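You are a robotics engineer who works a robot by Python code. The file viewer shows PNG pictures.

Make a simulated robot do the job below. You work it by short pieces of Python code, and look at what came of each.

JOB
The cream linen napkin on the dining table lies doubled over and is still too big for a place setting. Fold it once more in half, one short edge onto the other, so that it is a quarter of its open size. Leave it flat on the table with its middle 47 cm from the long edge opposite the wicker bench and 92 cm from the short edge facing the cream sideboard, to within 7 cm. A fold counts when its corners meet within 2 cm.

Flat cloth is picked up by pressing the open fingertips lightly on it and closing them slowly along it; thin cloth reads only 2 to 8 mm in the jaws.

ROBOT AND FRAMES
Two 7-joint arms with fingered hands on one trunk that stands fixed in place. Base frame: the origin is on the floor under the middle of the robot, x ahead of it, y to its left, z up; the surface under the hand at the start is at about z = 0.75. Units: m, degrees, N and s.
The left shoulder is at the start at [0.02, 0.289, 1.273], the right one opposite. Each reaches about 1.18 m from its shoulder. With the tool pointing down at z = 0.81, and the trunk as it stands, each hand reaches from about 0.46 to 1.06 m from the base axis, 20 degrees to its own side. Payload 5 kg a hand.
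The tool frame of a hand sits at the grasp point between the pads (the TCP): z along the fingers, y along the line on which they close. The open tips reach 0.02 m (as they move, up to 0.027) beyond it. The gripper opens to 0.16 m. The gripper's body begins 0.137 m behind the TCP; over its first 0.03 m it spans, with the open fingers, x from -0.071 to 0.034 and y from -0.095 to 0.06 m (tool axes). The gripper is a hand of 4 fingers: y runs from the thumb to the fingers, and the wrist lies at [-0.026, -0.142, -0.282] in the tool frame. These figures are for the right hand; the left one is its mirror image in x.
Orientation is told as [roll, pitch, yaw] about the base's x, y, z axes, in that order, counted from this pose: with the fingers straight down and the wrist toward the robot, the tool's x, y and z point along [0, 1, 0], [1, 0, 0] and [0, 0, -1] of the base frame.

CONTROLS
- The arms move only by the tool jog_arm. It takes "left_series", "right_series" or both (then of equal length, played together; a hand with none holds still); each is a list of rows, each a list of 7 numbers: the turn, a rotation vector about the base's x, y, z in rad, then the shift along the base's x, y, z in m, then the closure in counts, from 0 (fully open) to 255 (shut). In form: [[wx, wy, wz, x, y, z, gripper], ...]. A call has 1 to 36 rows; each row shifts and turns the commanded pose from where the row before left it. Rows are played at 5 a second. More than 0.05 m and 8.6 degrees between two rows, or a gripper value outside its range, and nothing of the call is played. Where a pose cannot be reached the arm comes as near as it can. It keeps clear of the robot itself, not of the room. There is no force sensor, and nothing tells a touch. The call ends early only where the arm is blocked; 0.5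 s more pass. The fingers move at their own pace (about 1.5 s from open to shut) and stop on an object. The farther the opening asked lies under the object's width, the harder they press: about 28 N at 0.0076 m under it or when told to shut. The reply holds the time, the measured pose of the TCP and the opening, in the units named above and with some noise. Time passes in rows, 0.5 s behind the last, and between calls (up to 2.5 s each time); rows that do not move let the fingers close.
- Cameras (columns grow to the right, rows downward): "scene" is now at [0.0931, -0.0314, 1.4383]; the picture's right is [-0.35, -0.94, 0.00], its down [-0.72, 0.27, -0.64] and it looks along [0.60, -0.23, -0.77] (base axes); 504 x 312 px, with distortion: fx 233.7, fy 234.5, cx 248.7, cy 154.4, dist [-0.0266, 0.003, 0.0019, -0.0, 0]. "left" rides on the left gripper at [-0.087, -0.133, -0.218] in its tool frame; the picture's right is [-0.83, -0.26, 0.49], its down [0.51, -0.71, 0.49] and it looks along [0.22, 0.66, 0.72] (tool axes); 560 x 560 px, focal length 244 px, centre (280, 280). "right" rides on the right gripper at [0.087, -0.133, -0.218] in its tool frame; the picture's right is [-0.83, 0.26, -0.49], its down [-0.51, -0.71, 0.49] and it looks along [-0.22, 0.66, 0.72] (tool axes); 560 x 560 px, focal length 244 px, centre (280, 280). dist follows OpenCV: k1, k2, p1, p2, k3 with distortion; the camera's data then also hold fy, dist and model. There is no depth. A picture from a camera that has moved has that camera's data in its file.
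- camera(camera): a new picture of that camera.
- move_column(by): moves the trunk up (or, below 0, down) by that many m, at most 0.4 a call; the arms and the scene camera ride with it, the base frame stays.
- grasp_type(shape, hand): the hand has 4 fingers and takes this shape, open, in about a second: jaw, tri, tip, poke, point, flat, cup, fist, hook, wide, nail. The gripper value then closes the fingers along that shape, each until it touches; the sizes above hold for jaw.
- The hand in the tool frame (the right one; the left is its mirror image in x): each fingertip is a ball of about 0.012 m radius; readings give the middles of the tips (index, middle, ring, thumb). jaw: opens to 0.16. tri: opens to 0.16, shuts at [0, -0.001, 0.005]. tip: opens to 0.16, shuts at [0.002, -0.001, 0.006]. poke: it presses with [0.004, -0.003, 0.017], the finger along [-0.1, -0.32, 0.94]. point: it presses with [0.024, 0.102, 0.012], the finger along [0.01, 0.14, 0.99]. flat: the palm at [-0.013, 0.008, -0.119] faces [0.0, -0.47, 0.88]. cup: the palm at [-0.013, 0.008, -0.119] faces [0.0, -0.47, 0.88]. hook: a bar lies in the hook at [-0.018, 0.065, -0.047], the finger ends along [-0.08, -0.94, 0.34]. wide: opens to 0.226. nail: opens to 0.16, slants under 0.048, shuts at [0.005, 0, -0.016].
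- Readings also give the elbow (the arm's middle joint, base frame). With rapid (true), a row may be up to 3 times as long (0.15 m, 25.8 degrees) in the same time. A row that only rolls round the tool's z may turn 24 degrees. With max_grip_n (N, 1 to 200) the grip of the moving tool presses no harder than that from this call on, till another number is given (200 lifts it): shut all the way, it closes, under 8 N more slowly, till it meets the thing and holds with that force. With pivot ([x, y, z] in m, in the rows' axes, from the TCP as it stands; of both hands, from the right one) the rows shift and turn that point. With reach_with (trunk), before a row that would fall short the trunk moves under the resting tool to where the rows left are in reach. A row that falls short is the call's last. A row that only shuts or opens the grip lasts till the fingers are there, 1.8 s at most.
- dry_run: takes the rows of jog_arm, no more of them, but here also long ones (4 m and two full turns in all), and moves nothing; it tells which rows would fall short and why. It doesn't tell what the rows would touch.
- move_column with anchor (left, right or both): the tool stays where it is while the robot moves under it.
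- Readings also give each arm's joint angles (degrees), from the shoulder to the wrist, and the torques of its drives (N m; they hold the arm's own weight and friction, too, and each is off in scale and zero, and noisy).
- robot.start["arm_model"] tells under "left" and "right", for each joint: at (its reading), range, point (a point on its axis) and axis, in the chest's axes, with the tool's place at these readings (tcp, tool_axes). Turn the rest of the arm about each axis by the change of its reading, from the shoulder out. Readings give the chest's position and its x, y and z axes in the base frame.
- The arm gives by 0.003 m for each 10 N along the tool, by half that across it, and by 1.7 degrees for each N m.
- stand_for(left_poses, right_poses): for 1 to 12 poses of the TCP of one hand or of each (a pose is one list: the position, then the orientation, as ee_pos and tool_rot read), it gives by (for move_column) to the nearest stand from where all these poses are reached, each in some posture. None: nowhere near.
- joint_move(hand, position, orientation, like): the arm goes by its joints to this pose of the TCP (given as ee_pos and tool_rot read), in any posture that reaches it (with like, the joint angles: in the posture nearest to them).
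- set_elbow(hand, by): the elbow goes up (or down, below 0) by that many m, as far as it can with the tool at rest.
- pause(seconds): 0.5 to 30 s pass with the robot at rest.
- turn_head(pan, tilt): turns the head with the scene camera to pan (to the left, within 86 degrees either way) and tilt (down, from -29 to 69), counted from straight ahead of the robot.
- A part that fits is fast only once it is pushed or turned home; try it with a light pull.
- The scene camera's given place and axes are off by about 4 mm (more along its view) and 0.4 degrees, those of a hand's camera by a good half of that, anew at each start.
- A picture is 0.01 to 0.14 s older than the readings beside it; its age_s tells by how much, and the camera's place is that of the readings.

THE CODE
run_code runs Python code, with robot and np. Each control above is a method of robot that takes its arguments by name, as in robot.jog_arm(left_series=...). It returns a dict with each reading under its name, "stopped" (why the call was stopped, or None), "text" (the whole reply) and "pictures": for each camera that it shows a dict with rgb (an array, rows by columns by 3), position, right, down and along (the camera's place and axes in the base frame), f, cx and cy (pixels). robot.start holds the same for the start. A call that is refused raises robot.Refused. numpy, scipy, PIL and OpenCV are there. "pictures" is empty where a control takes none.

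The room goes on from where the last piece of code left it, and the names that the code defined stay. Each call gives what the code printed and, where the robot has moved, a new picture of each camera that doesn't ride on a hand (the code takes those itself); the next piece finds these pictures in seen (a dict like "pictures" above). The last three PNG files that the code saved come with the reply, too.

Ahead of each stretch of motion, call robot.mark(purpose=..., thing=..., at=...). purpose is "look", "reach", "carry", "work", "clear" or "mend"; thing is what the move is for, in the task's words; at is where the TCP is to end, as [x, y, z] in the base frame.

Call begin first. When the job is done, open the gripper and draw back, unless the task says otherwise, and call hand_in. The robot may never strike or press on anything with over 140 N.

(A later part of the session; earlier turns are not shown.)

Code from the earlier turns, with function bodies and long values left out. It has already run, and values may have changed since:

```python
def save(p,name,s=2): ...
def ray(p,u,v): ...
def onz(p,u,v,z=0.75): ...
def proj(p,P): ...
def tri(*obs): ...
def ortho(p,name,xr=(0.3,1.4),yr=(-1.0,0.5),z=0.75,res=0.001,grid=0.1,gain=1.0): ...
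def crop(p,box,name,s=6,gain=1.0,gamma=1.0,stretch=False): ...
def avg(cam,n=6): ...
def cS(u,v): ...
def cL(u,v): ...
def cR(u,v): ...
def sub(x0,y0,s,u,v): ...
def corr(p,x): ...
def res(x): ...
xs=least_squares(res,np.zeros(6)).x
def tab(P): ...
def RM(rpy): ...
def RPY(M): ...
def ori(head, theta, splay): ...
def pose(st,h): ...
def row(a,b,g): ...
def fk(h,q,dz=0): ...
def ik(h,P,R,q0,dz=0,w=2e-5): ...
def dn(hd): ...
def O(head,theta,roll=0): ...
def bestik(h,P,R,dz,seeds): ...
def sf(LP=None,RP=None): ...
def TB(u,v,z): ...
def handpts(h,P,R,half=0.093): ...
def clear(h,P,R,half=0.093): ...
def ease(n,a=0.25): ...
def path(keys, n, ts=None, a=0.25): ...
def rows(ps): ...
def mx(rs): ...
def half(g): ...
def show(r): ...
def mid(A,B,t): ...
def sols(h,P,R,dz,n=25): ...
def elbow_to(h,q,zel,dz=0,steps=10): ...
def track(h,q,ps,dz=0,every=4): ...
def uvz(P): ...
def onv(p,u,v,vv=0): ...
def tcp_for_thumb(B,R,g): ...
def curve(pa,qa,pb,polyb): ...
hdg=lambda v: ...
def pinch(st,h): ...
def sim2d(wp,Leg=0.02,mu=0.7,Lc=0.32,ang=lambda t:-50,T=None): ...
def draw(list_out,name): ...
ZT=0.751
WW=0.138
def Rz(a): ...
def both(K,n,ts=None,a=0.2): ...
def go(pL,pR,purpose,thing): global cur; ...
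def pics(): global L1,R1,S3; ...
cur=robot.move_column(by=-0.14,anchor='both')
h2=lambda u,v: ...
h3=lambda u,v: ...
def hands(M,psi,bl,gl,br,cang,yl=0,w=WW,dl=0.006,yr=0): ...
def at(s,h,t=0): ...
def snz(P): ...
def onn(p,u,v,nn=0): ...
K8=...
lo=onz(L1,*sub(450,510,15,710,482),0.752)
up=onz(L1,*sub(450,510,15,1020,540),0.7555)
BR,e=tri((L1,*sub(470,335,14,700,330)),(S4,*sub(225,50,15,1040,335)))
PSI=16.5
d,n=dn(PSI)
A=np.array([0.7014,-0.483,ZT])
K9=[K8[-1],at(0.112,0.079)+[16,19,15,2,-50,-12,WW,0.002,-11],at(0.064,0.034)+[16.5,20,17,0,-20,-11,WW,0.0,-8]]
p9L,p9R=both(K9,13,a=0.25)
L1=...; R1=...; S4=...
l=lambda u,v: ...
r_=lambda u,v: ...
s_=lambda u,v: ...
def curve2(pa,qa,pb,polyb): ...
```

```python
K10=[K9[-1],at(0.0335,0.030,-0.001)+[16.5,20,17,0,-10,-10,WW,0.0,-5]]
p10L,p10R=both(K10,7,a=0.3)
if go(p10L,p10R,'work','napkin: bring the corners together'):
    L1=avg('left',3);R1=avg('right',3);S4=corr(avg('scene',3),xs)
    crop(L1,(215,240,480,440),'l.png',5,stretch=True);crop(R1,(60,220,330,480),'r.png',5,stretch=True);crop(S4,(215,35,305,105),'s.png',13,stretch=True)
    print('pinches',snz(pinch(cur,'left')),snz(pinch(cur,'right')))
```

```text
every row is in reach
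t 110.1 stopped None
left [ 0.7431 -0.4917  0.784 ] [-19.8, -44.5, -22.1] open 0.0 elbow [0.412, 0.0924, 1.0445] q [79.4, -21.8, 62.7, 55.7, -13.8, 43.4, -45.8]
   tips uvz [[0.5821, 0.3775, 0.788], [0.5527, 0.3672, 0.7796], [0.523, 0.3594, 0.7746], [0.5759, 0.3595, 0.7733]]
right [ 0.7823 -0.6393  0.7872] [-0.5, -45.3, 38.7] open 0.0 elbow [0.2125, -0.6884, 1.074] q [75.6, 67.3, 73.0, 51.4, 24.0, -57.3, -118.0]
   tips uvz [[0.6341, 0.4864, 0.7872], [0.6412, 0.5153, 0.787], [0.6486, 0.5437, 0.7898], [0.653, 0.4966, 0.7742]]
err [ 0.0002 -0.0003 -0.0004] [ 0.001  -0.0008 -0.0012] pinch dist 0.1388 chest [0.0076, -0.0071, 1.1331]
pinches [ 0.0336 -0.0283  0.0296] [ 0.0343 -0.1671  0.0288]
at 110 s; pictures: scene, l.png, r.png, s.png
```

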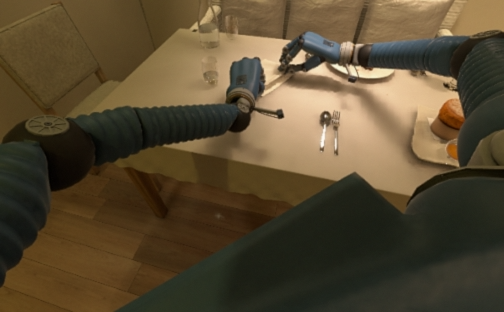

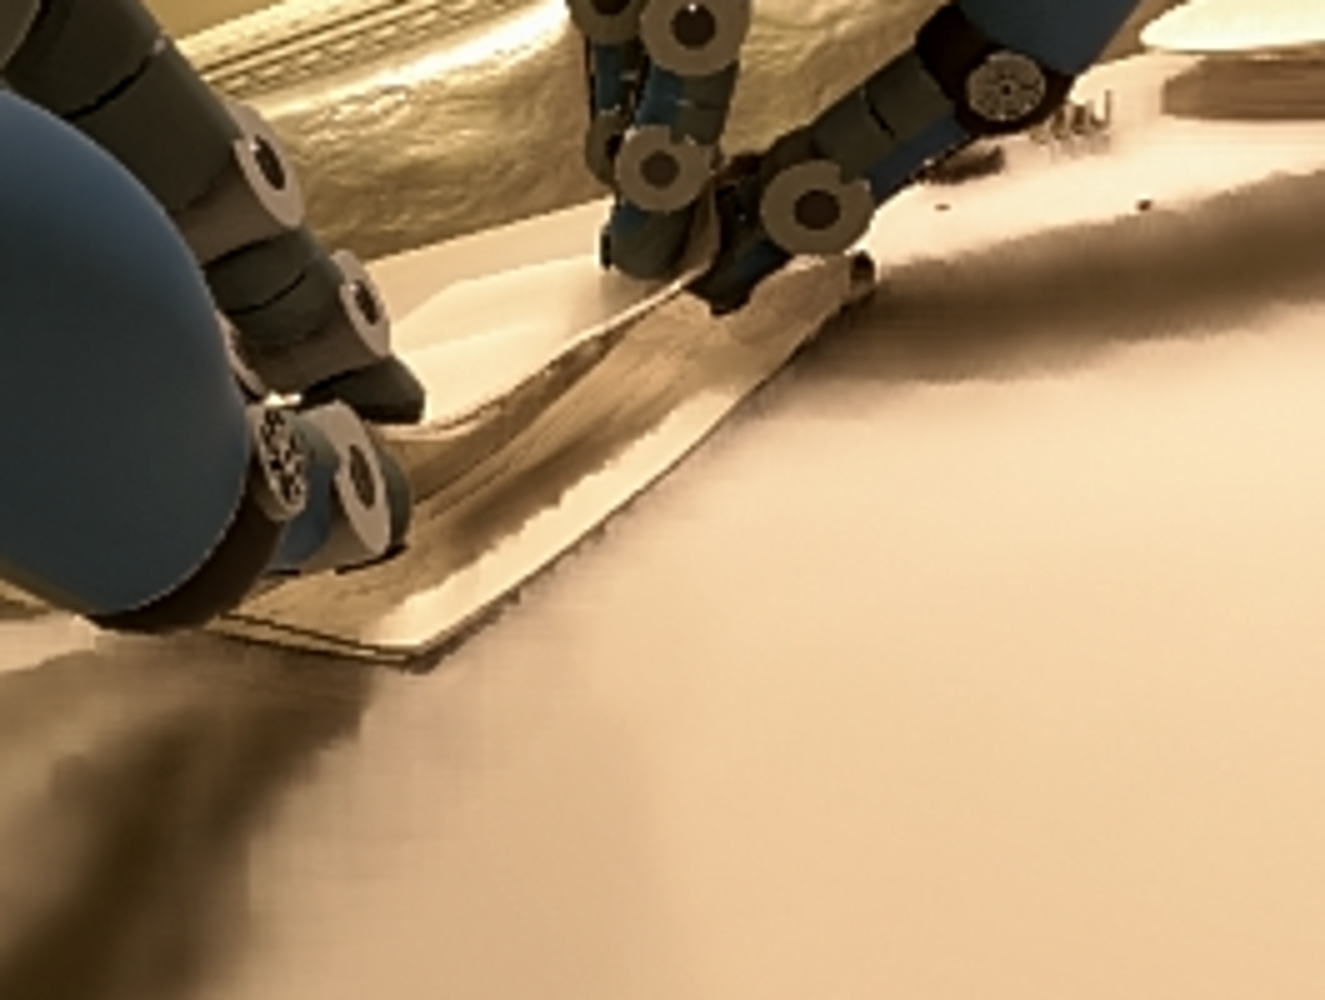

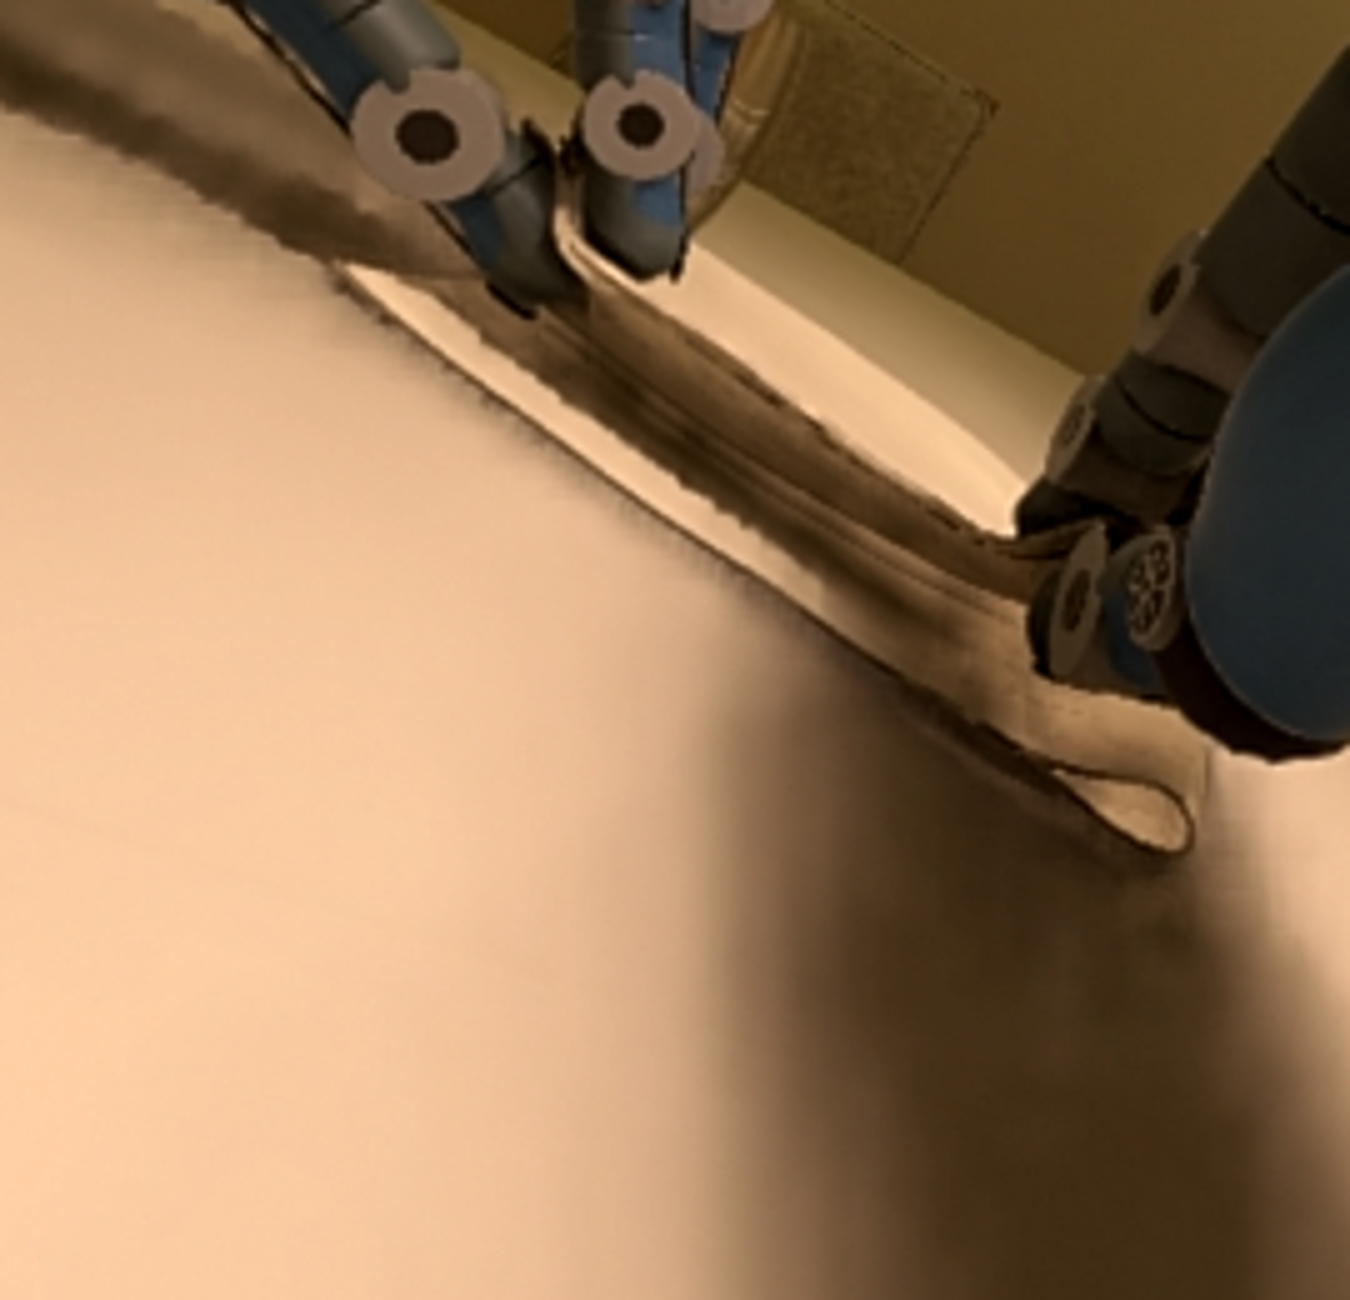

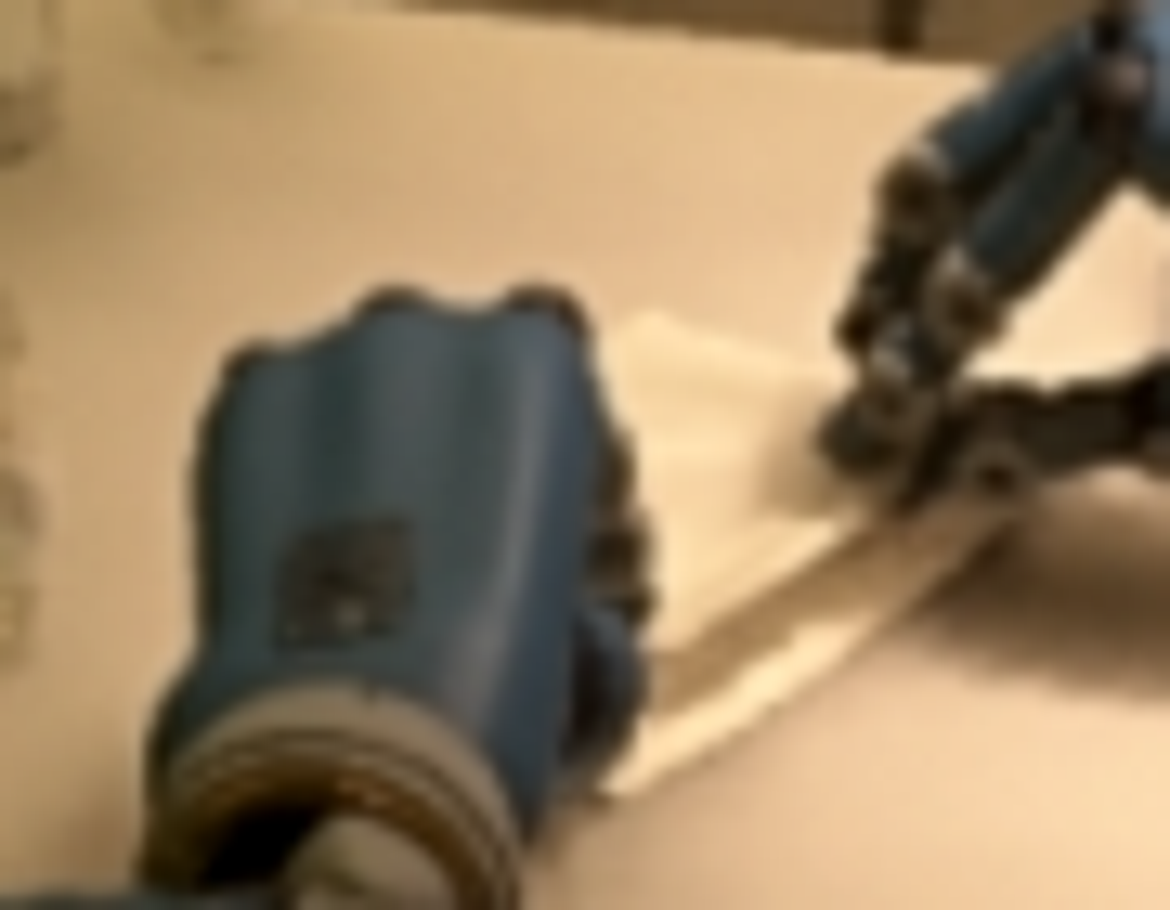

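```python
l=lambda u,v: sub(215,240,5,u,v); r_=lambda u,v: sub(60,220,5,u,v); s_=lambda u,v: sub(215,35,13,u,v)
print('bottom-left upper',snz(tri((L1,*l(420,655)),(R1,*r_(337,262)))[0]))
print('bottom-right',snz(tri((L1,*l(875,272)),(R1,*r_(1192,828)))[0]))
print('bottom edge',[snz(onz(R1,*r_(*q),0.7555)).tolist() for q in [(450,362),(600,475),(750,578)]])
print('shadow',[snz(onz(R1,*r_(*q),0.756)).tolist() for q in [(430,293),(540,378),(660,465),(770,540)]])
print('held edge S/R'); curve2(S4,[s_(*q) for q in [(680,645),(730,605),(790,560),(850,520)]],R1,[r_(*q) for q in [(560,235),(585,280),(680,335),(800,412),(900,482),(1000,545),(1060,540)]])
print('held edge S/L'); curve2(S4,[s_(*q) for q in [(680,645),(730,605),(790,560),(850,520)]],L1,[l(*q) for q in [(375,432),(430,437),(490,412),(550,370),(620,328),(690,283)]])
for nm,q in dict(innercorner=(528,120),outercorner=(565,142)).items(): print(nm,[snz(onn(R1,*r_(*q),nn)).tolist() for nn in (0.0,-0.008,-0.016)])
print('crease right',snz(tri((L1,*l(450,288)),(S4,*s_(650,312)))[0]))
```

```text
bottom-left upper [ 0.0011 -0.0004  0.0047]
bottom-right [ 0.0041 -0.2133  0.0093]
bottom edge [[-0.0067, -0.0401, 0.0045], [-0.0087, -0.0813, 0.0045], [-0.0068, -0.1176, 0.0045]]
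shadow [[0.0172, -0.0118, 0.005], [0.0138, -0.0473, 0.005], [0.013, -0.0817, 0.005], [0.0145, -0.1106, 0.005]]
held edge S/R
   [ 0.0169 -0.0424  0.0273] 0.0004
   [ 0.0167 -0.0659  0.0294] 0.0
   [ 0.0181 -0.097   0.03  ] 0.0001
   [ 0.0184 -0.1278  0.0298] 0.0
held edge S/L
   [ 0.0082 -0.0312  0.0361] 0.0
   [ 0.0138 -0.0619  0.0326] 0.0
   [ 0.0169 -0.095   0.0313] 0.0001
   [ 0.0175 -0.1261  0.0309] 0.0002
innercorner [[0.0324, -0.0, 0.0474], [0.0209, -0.008, 0.0495], [0.0095, -0.016, 0.0516]]
outercorner [[0.0495, -0.0, 0.0448], [0.0373, -0.008, 0.047], [0.0251, -0.016, 0.0492]]
crease right [ 0.1532 -0.191   0.0261]
at 110 s; pictures: none, as the robot has not moved
```

```python
def release(h,hd,pull):
    P,R=pose(cur,h); yv=R[:,1]; back=-dn(hd)[0]; up=np.array([0,0,1.])
    P1=P-pull*d
    seq=[(P,R,255),(P-pull*0.5*d,R,255),(P1,R,255)]
    gs=[255,243,228,212,198,190,190]
    lead=[243,228,212,198,190,190,190]
    for i,(g,gl_) in enumerate(zip(gs,lead)): seq.append((P1+yv*(half(gl_)-half(255))+up*0.0015*min(1,(i+1)/3),R,g))
    P2=seq[-1][0]
    k=[(P2,R,190),(P2+0.045*back+0.004*up,R,190),(P2+0.08*back+0.04*up,R,170),(P2+0.10*back+0.10*up,R,120)]
    return seq+path(k,14,ts=[0,0.45,0.75,1],a=0.2)[1:]
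qL_=release('left',-12,0.003); qR_=release('right',18,0.004)
print([float(clear('left',p,R,half(g))[0]) for p,R,g in qL_]); print([float(clear('right',p,R,half(g))[0]) for p,R,g in qR_]); print(min(float(clear('left',p,R,half(g))[2]) for p,R,g in qL_))
if go(qL_,qR_,'clear','folded napkin'):
    L1=avg('left',3);R1=avg('right',3);S4=corr(avg('scene',3),xs)
    save(L1,'l.png');save(R1,'r.png');crop(S4,(205,35,315,115),'s.png',11,stretch=True)
```

```text
[0.007, 0.007, 0.007, 0.01, 0.011, 0.012, 0.011, 0.01, 0.008, 0.008, 0.008, 0.008, 0.009, 0.009, 0.01, 0.011, 0.013, 0.021, 0.032, 0.045, 0.058, 0.074, 0.086, 0.093]
[0.009, 0.009, 0.009, 0.013, 0.014, 0.014, 0.014, 0.013, 0.011, 0.011, 0.011, 0.011, 0.011, 0.012, 0.013, 0.014, 0.016, 0.024, 0.035, 0.047, 0.061, 0.077, 0.089, 0.095]
0.073
every row is in reach
t 115.7 stopped None
left [ 0.6561 -0.4759  0.9018] [-19.8, -44.9, -22.0] open 0.0826 elbow [0.4435, 0.138, 1.1252] q [90.4, -15.5, 70.1, 81.6, -2.1, 58.6, -56.2]
   tips uvz [[0.6178, 0.3318, 0.9383], [0.5884, 0.3272, 0.9313], [0.5594, 0.3198, 0.9281], [0.6387, 0.2574, 0.8586]]
right [ 0.6945 -0.6623  0.9033] [-0.5, -45.2, 38.7] open 0.0822 elbow [0.0903, -0.7329, 1.1229] q [90.4, 85.0, 72.5, 71.6, 8.4, -51.9, -105.3]
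   tips uvz [[0.6826, 0.444, 0.9369], [0.6855, 0.4737, 0.9373], [0.6925, 0.5034, 0.9419], [0.7618, 0.4473, 0.8596]]
err [0.0002 0.0013 0.002 ] [-0.0001  0.0001  0.0001] pinch dist 0.1761 chest [0.0077, -0.0076, 1.1306]
at 116 s; pictures: scene, l.png, r.png, s.png
```

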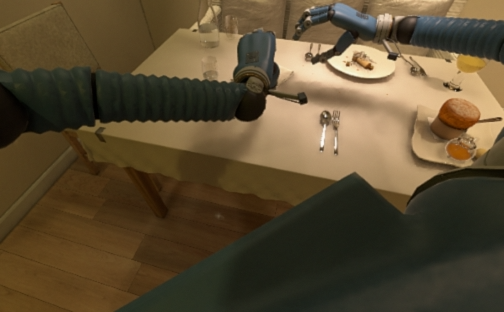

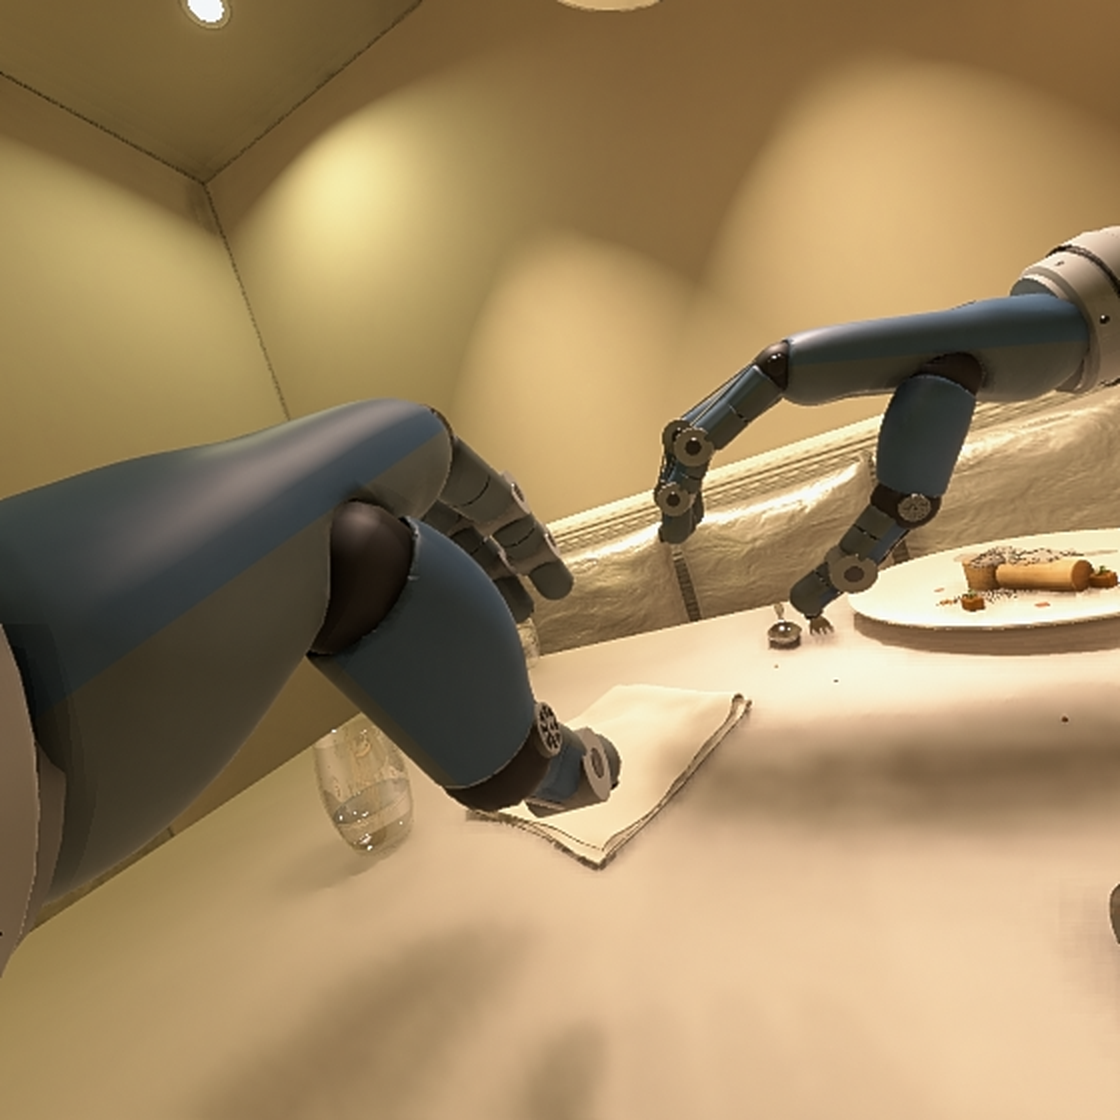

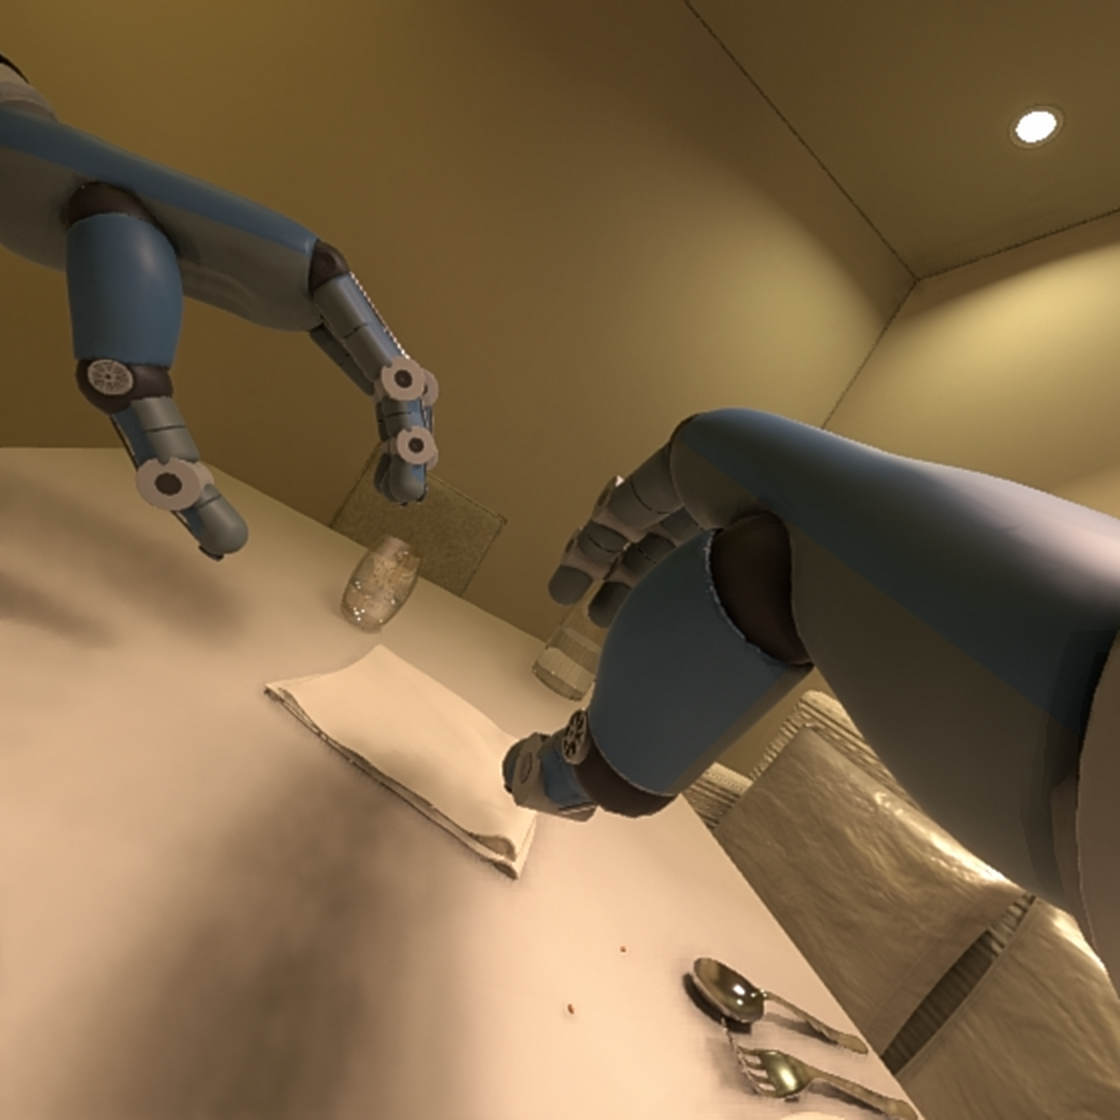

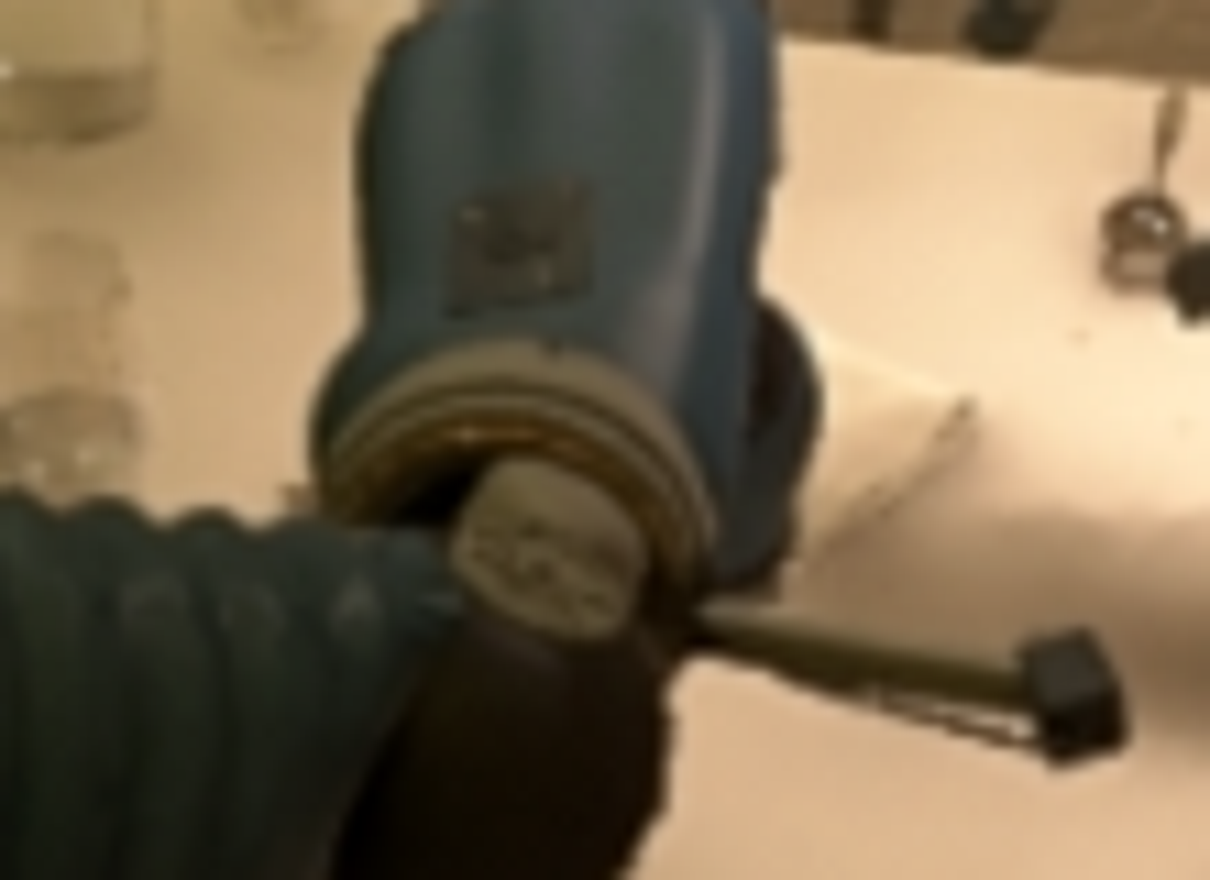

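```python
L1=avg('left',8);R1=avg('right',8)
crop(L1,(260,395,330,445),'l.png',20,stretch=True);crop(R1,(122,325,182,375),'r.png',20,stretch=True);crop(R1,(215,395,275,450),'s.png',20,stretch=True)
```

```text
at 116 s; pictures: l.png, r.png, s.png
```

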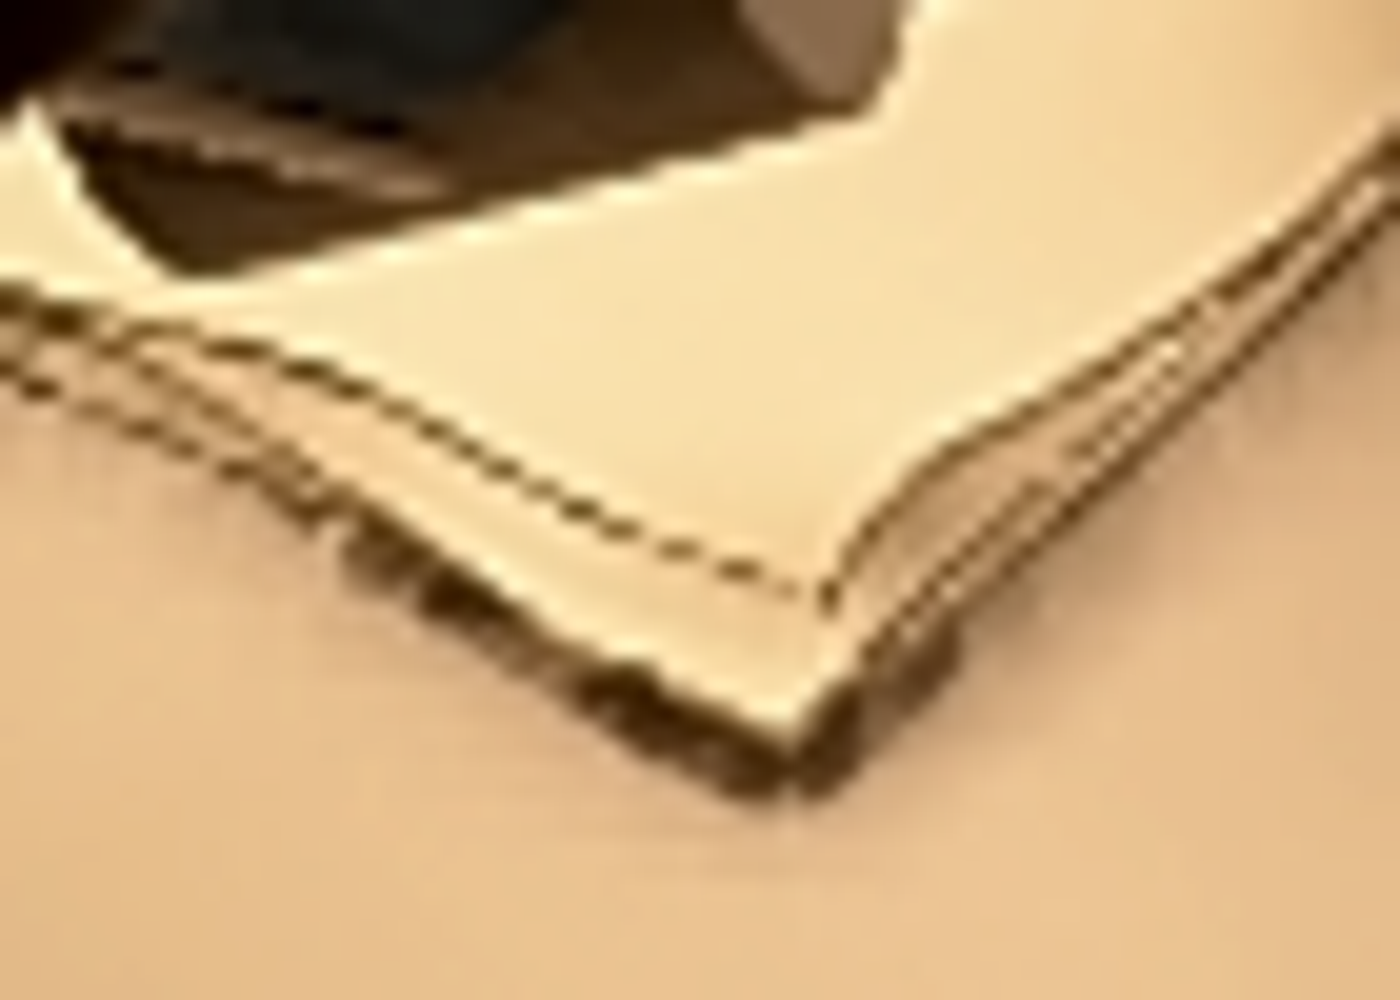

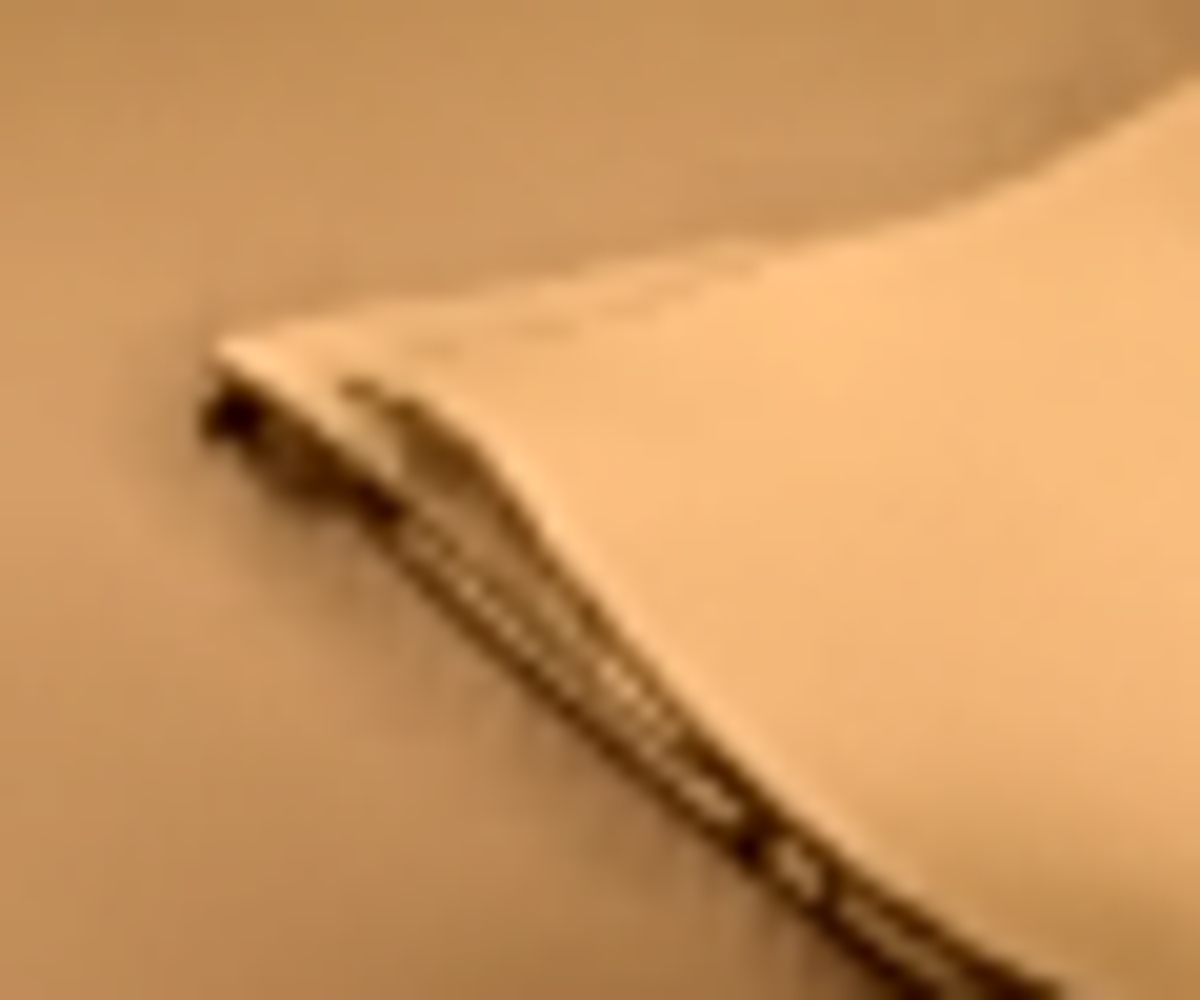

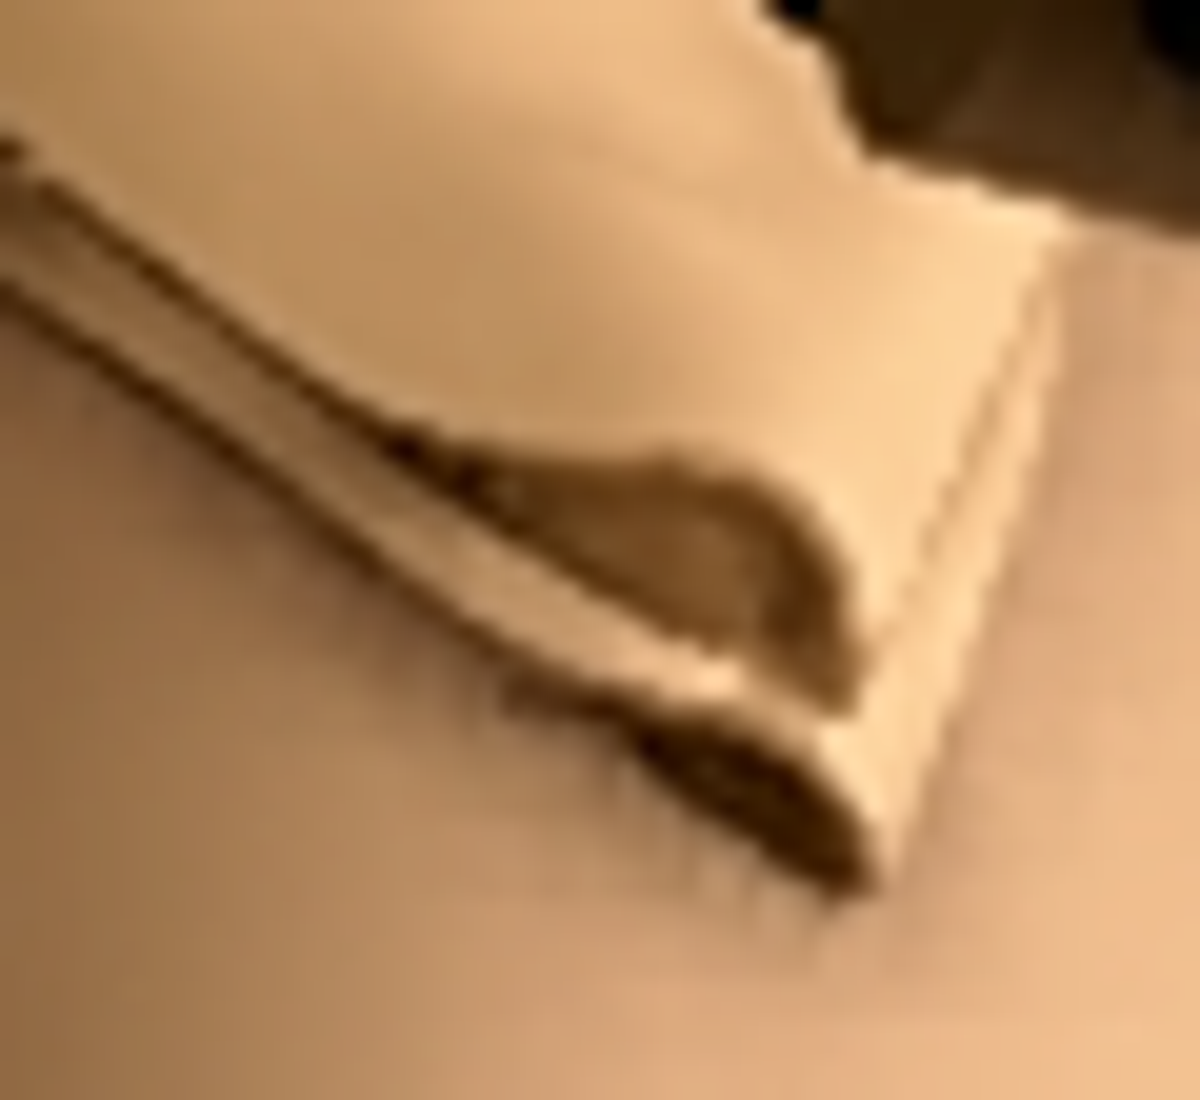

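```python
l=lambda u,v: sub(260,395,20,u,v); r_=lambda u,v: sub(122,325,20,u,v); r2=lambda u,v: sub(215,395,20,u,v)
for nm,ob in dict(outer_top=[(L1,*l(828,608)),(R1,*r_(340,382))],inner_top=[(L1,*l(795,740)),(R1,*r_(213,350))]).items():
    X,e=tri(*ob); print(nm,snz(X),np.round(e,4))
print('expected inner bottom, outer bottom in L crop',(proj(L1,[up,lo])[:,:2]-[260,395]+.5)*20)
crop(L1,(335,330,390,375),'l.png',22,stretch=True); crop(L1,(225,385,285,425),'r.png',20,stretch=True)
print('crease left',snz(tri((L1,*h2(468,813)),(R1,*h2(380,645)))[0]))
print('top loop',snz(tri((L1,*h2(744,699)),(R1,*r2(850,600)))[0]),'bottom loop',snz(tri((L1,*h2(751,706)),(R1,*r2(880,860)))[0]))
```

```text
outer_top [ 0.0021 -0.001   0.0095] [0.0004 0.0004]
inner_top [-0.0012  0.007   0.0075] [0.0006 0.0006]
expected inner bottom, outer bottom in L crop [[864.27894386 692.04607006]
 [776.64198202 697.33447599]]
crease left [0.1585 0.0138 0.01  ]
top loop [ 0.0027 -0.2044  0.0176] bottom loop [ 0.0046 -0.2153  0.0043]
at 116 s; pictures: l.png, r.png
```

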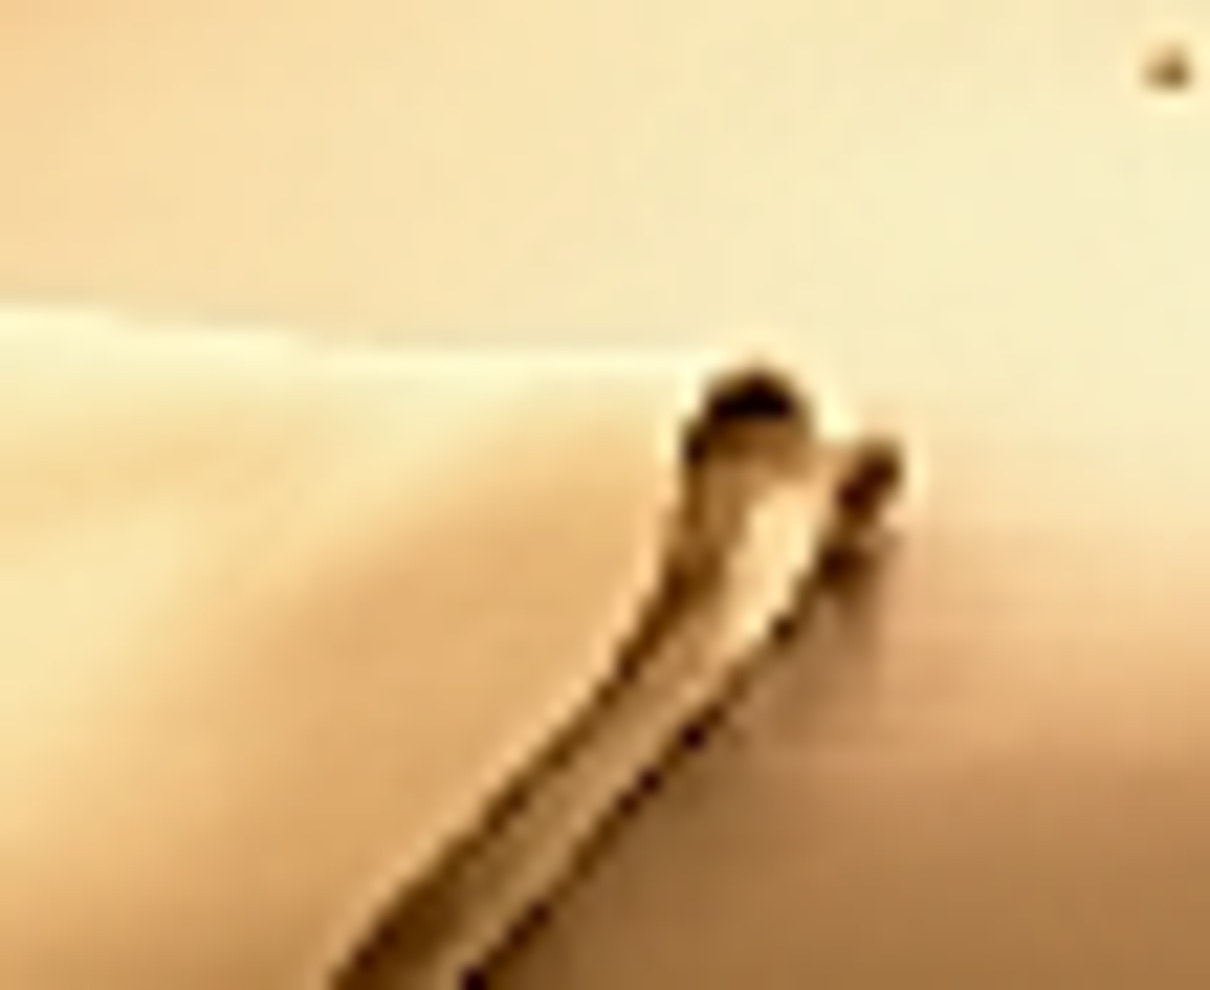

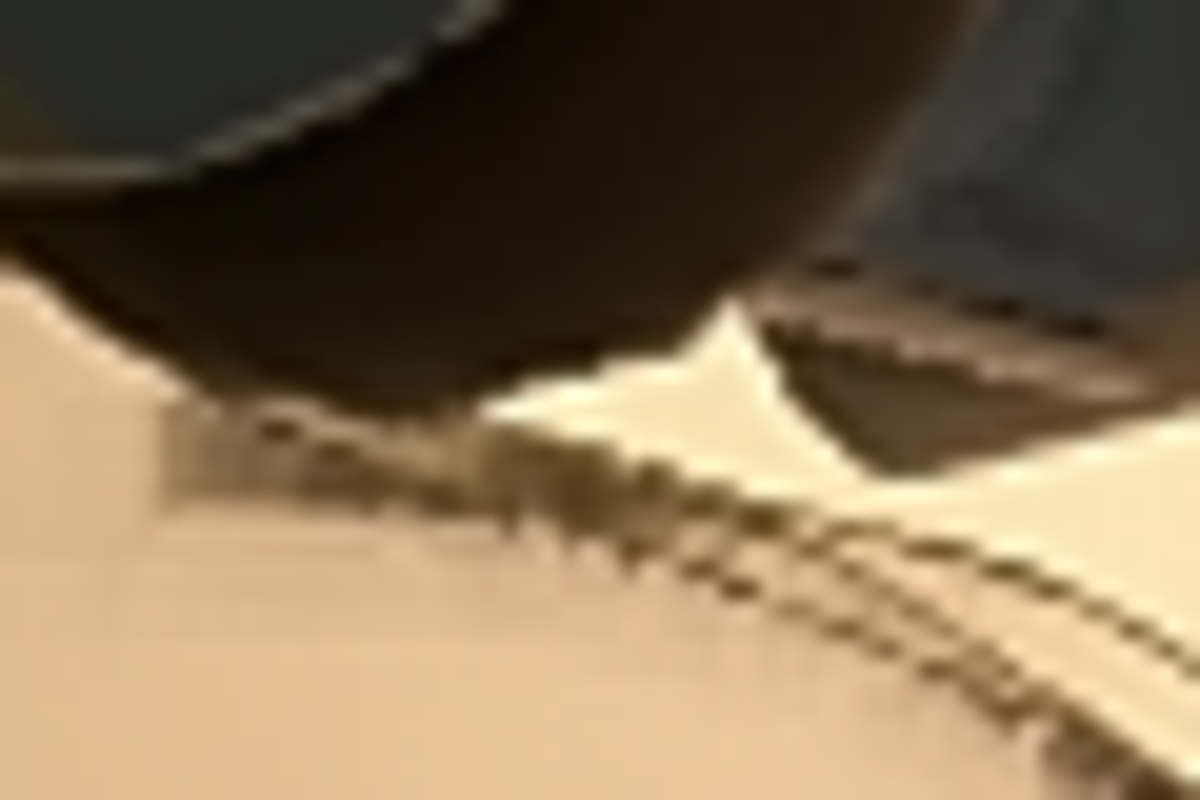

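```python
a=pose(cur,'left'); b=pose(cur,'right')
fL=path([(*a,120),(np.array([0.61,-0.19,0.98]),O(-18,28),0)],14); fR=path([(*b,120),(np.array([0.61,-0.66,1.0]),O(14,28),0)],14)
print(min(float(clear('left',p,R,half(g))[0]) for p,R,g in fL),min(float(clear('left',p,R,half(g))[2]) for p,R,g in fL),min(float(clear('right',p,R,half(g))[0]) for p,R,g in fR))
if go(fL,fR,'clear','folded napkin'):
    L1=avg('left',3);R1=avg('right',3);S4=corr(avg('scene',4),xs)
    save(S4,'s.png',3);save(R1,'r.png');crop(S4,(205,35,315,115),'l.png',11,stretch=True)
```

```text
0.094 0.146 0.095
every row is in reach
t 119.1 stopped None
left [ 0.6095 -0.1911  0.9801] [0.1, -27.8, -18.4] open 0.1523 elbow [0.4441, 0.3133, 1.282] q [110.6, 7.0, 77.4, 117.2, 37.5, 80.4, -74.8]
   tips uvz [[0.4274, 0.1339, 1.0165], [0.4003, 0.1218, 1.0176], [0.3752, 0.1076, 1.0239], [0.4923, -0.0157, 0.9336]]
right [ 0.6108 -0.6614  1.0007] [0.4, -28.0, 14.0] open 0.1507 elbow [-0.0525, -0.7324, 1.1489] q [83.9, 103.7, 102.1, 106.4, -67.6, -32.1, -21.3]
   tips uvz [[0.7113, 0.4234, 1.0348], [0.7227, 0.4512, 1.0382], [0.7394, 0.4754, 1.0443], [0.8538, 0.35, 0.9545]]
err [-0.0005 -0.0011  0.0001] [ 0.0008 -0.0014  0.0007] pinch dist 0.4583 chest [0.0069, -0.0059, 1.1318]
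at 120 s; pictures: scene, s.png, r.png, l.png
```

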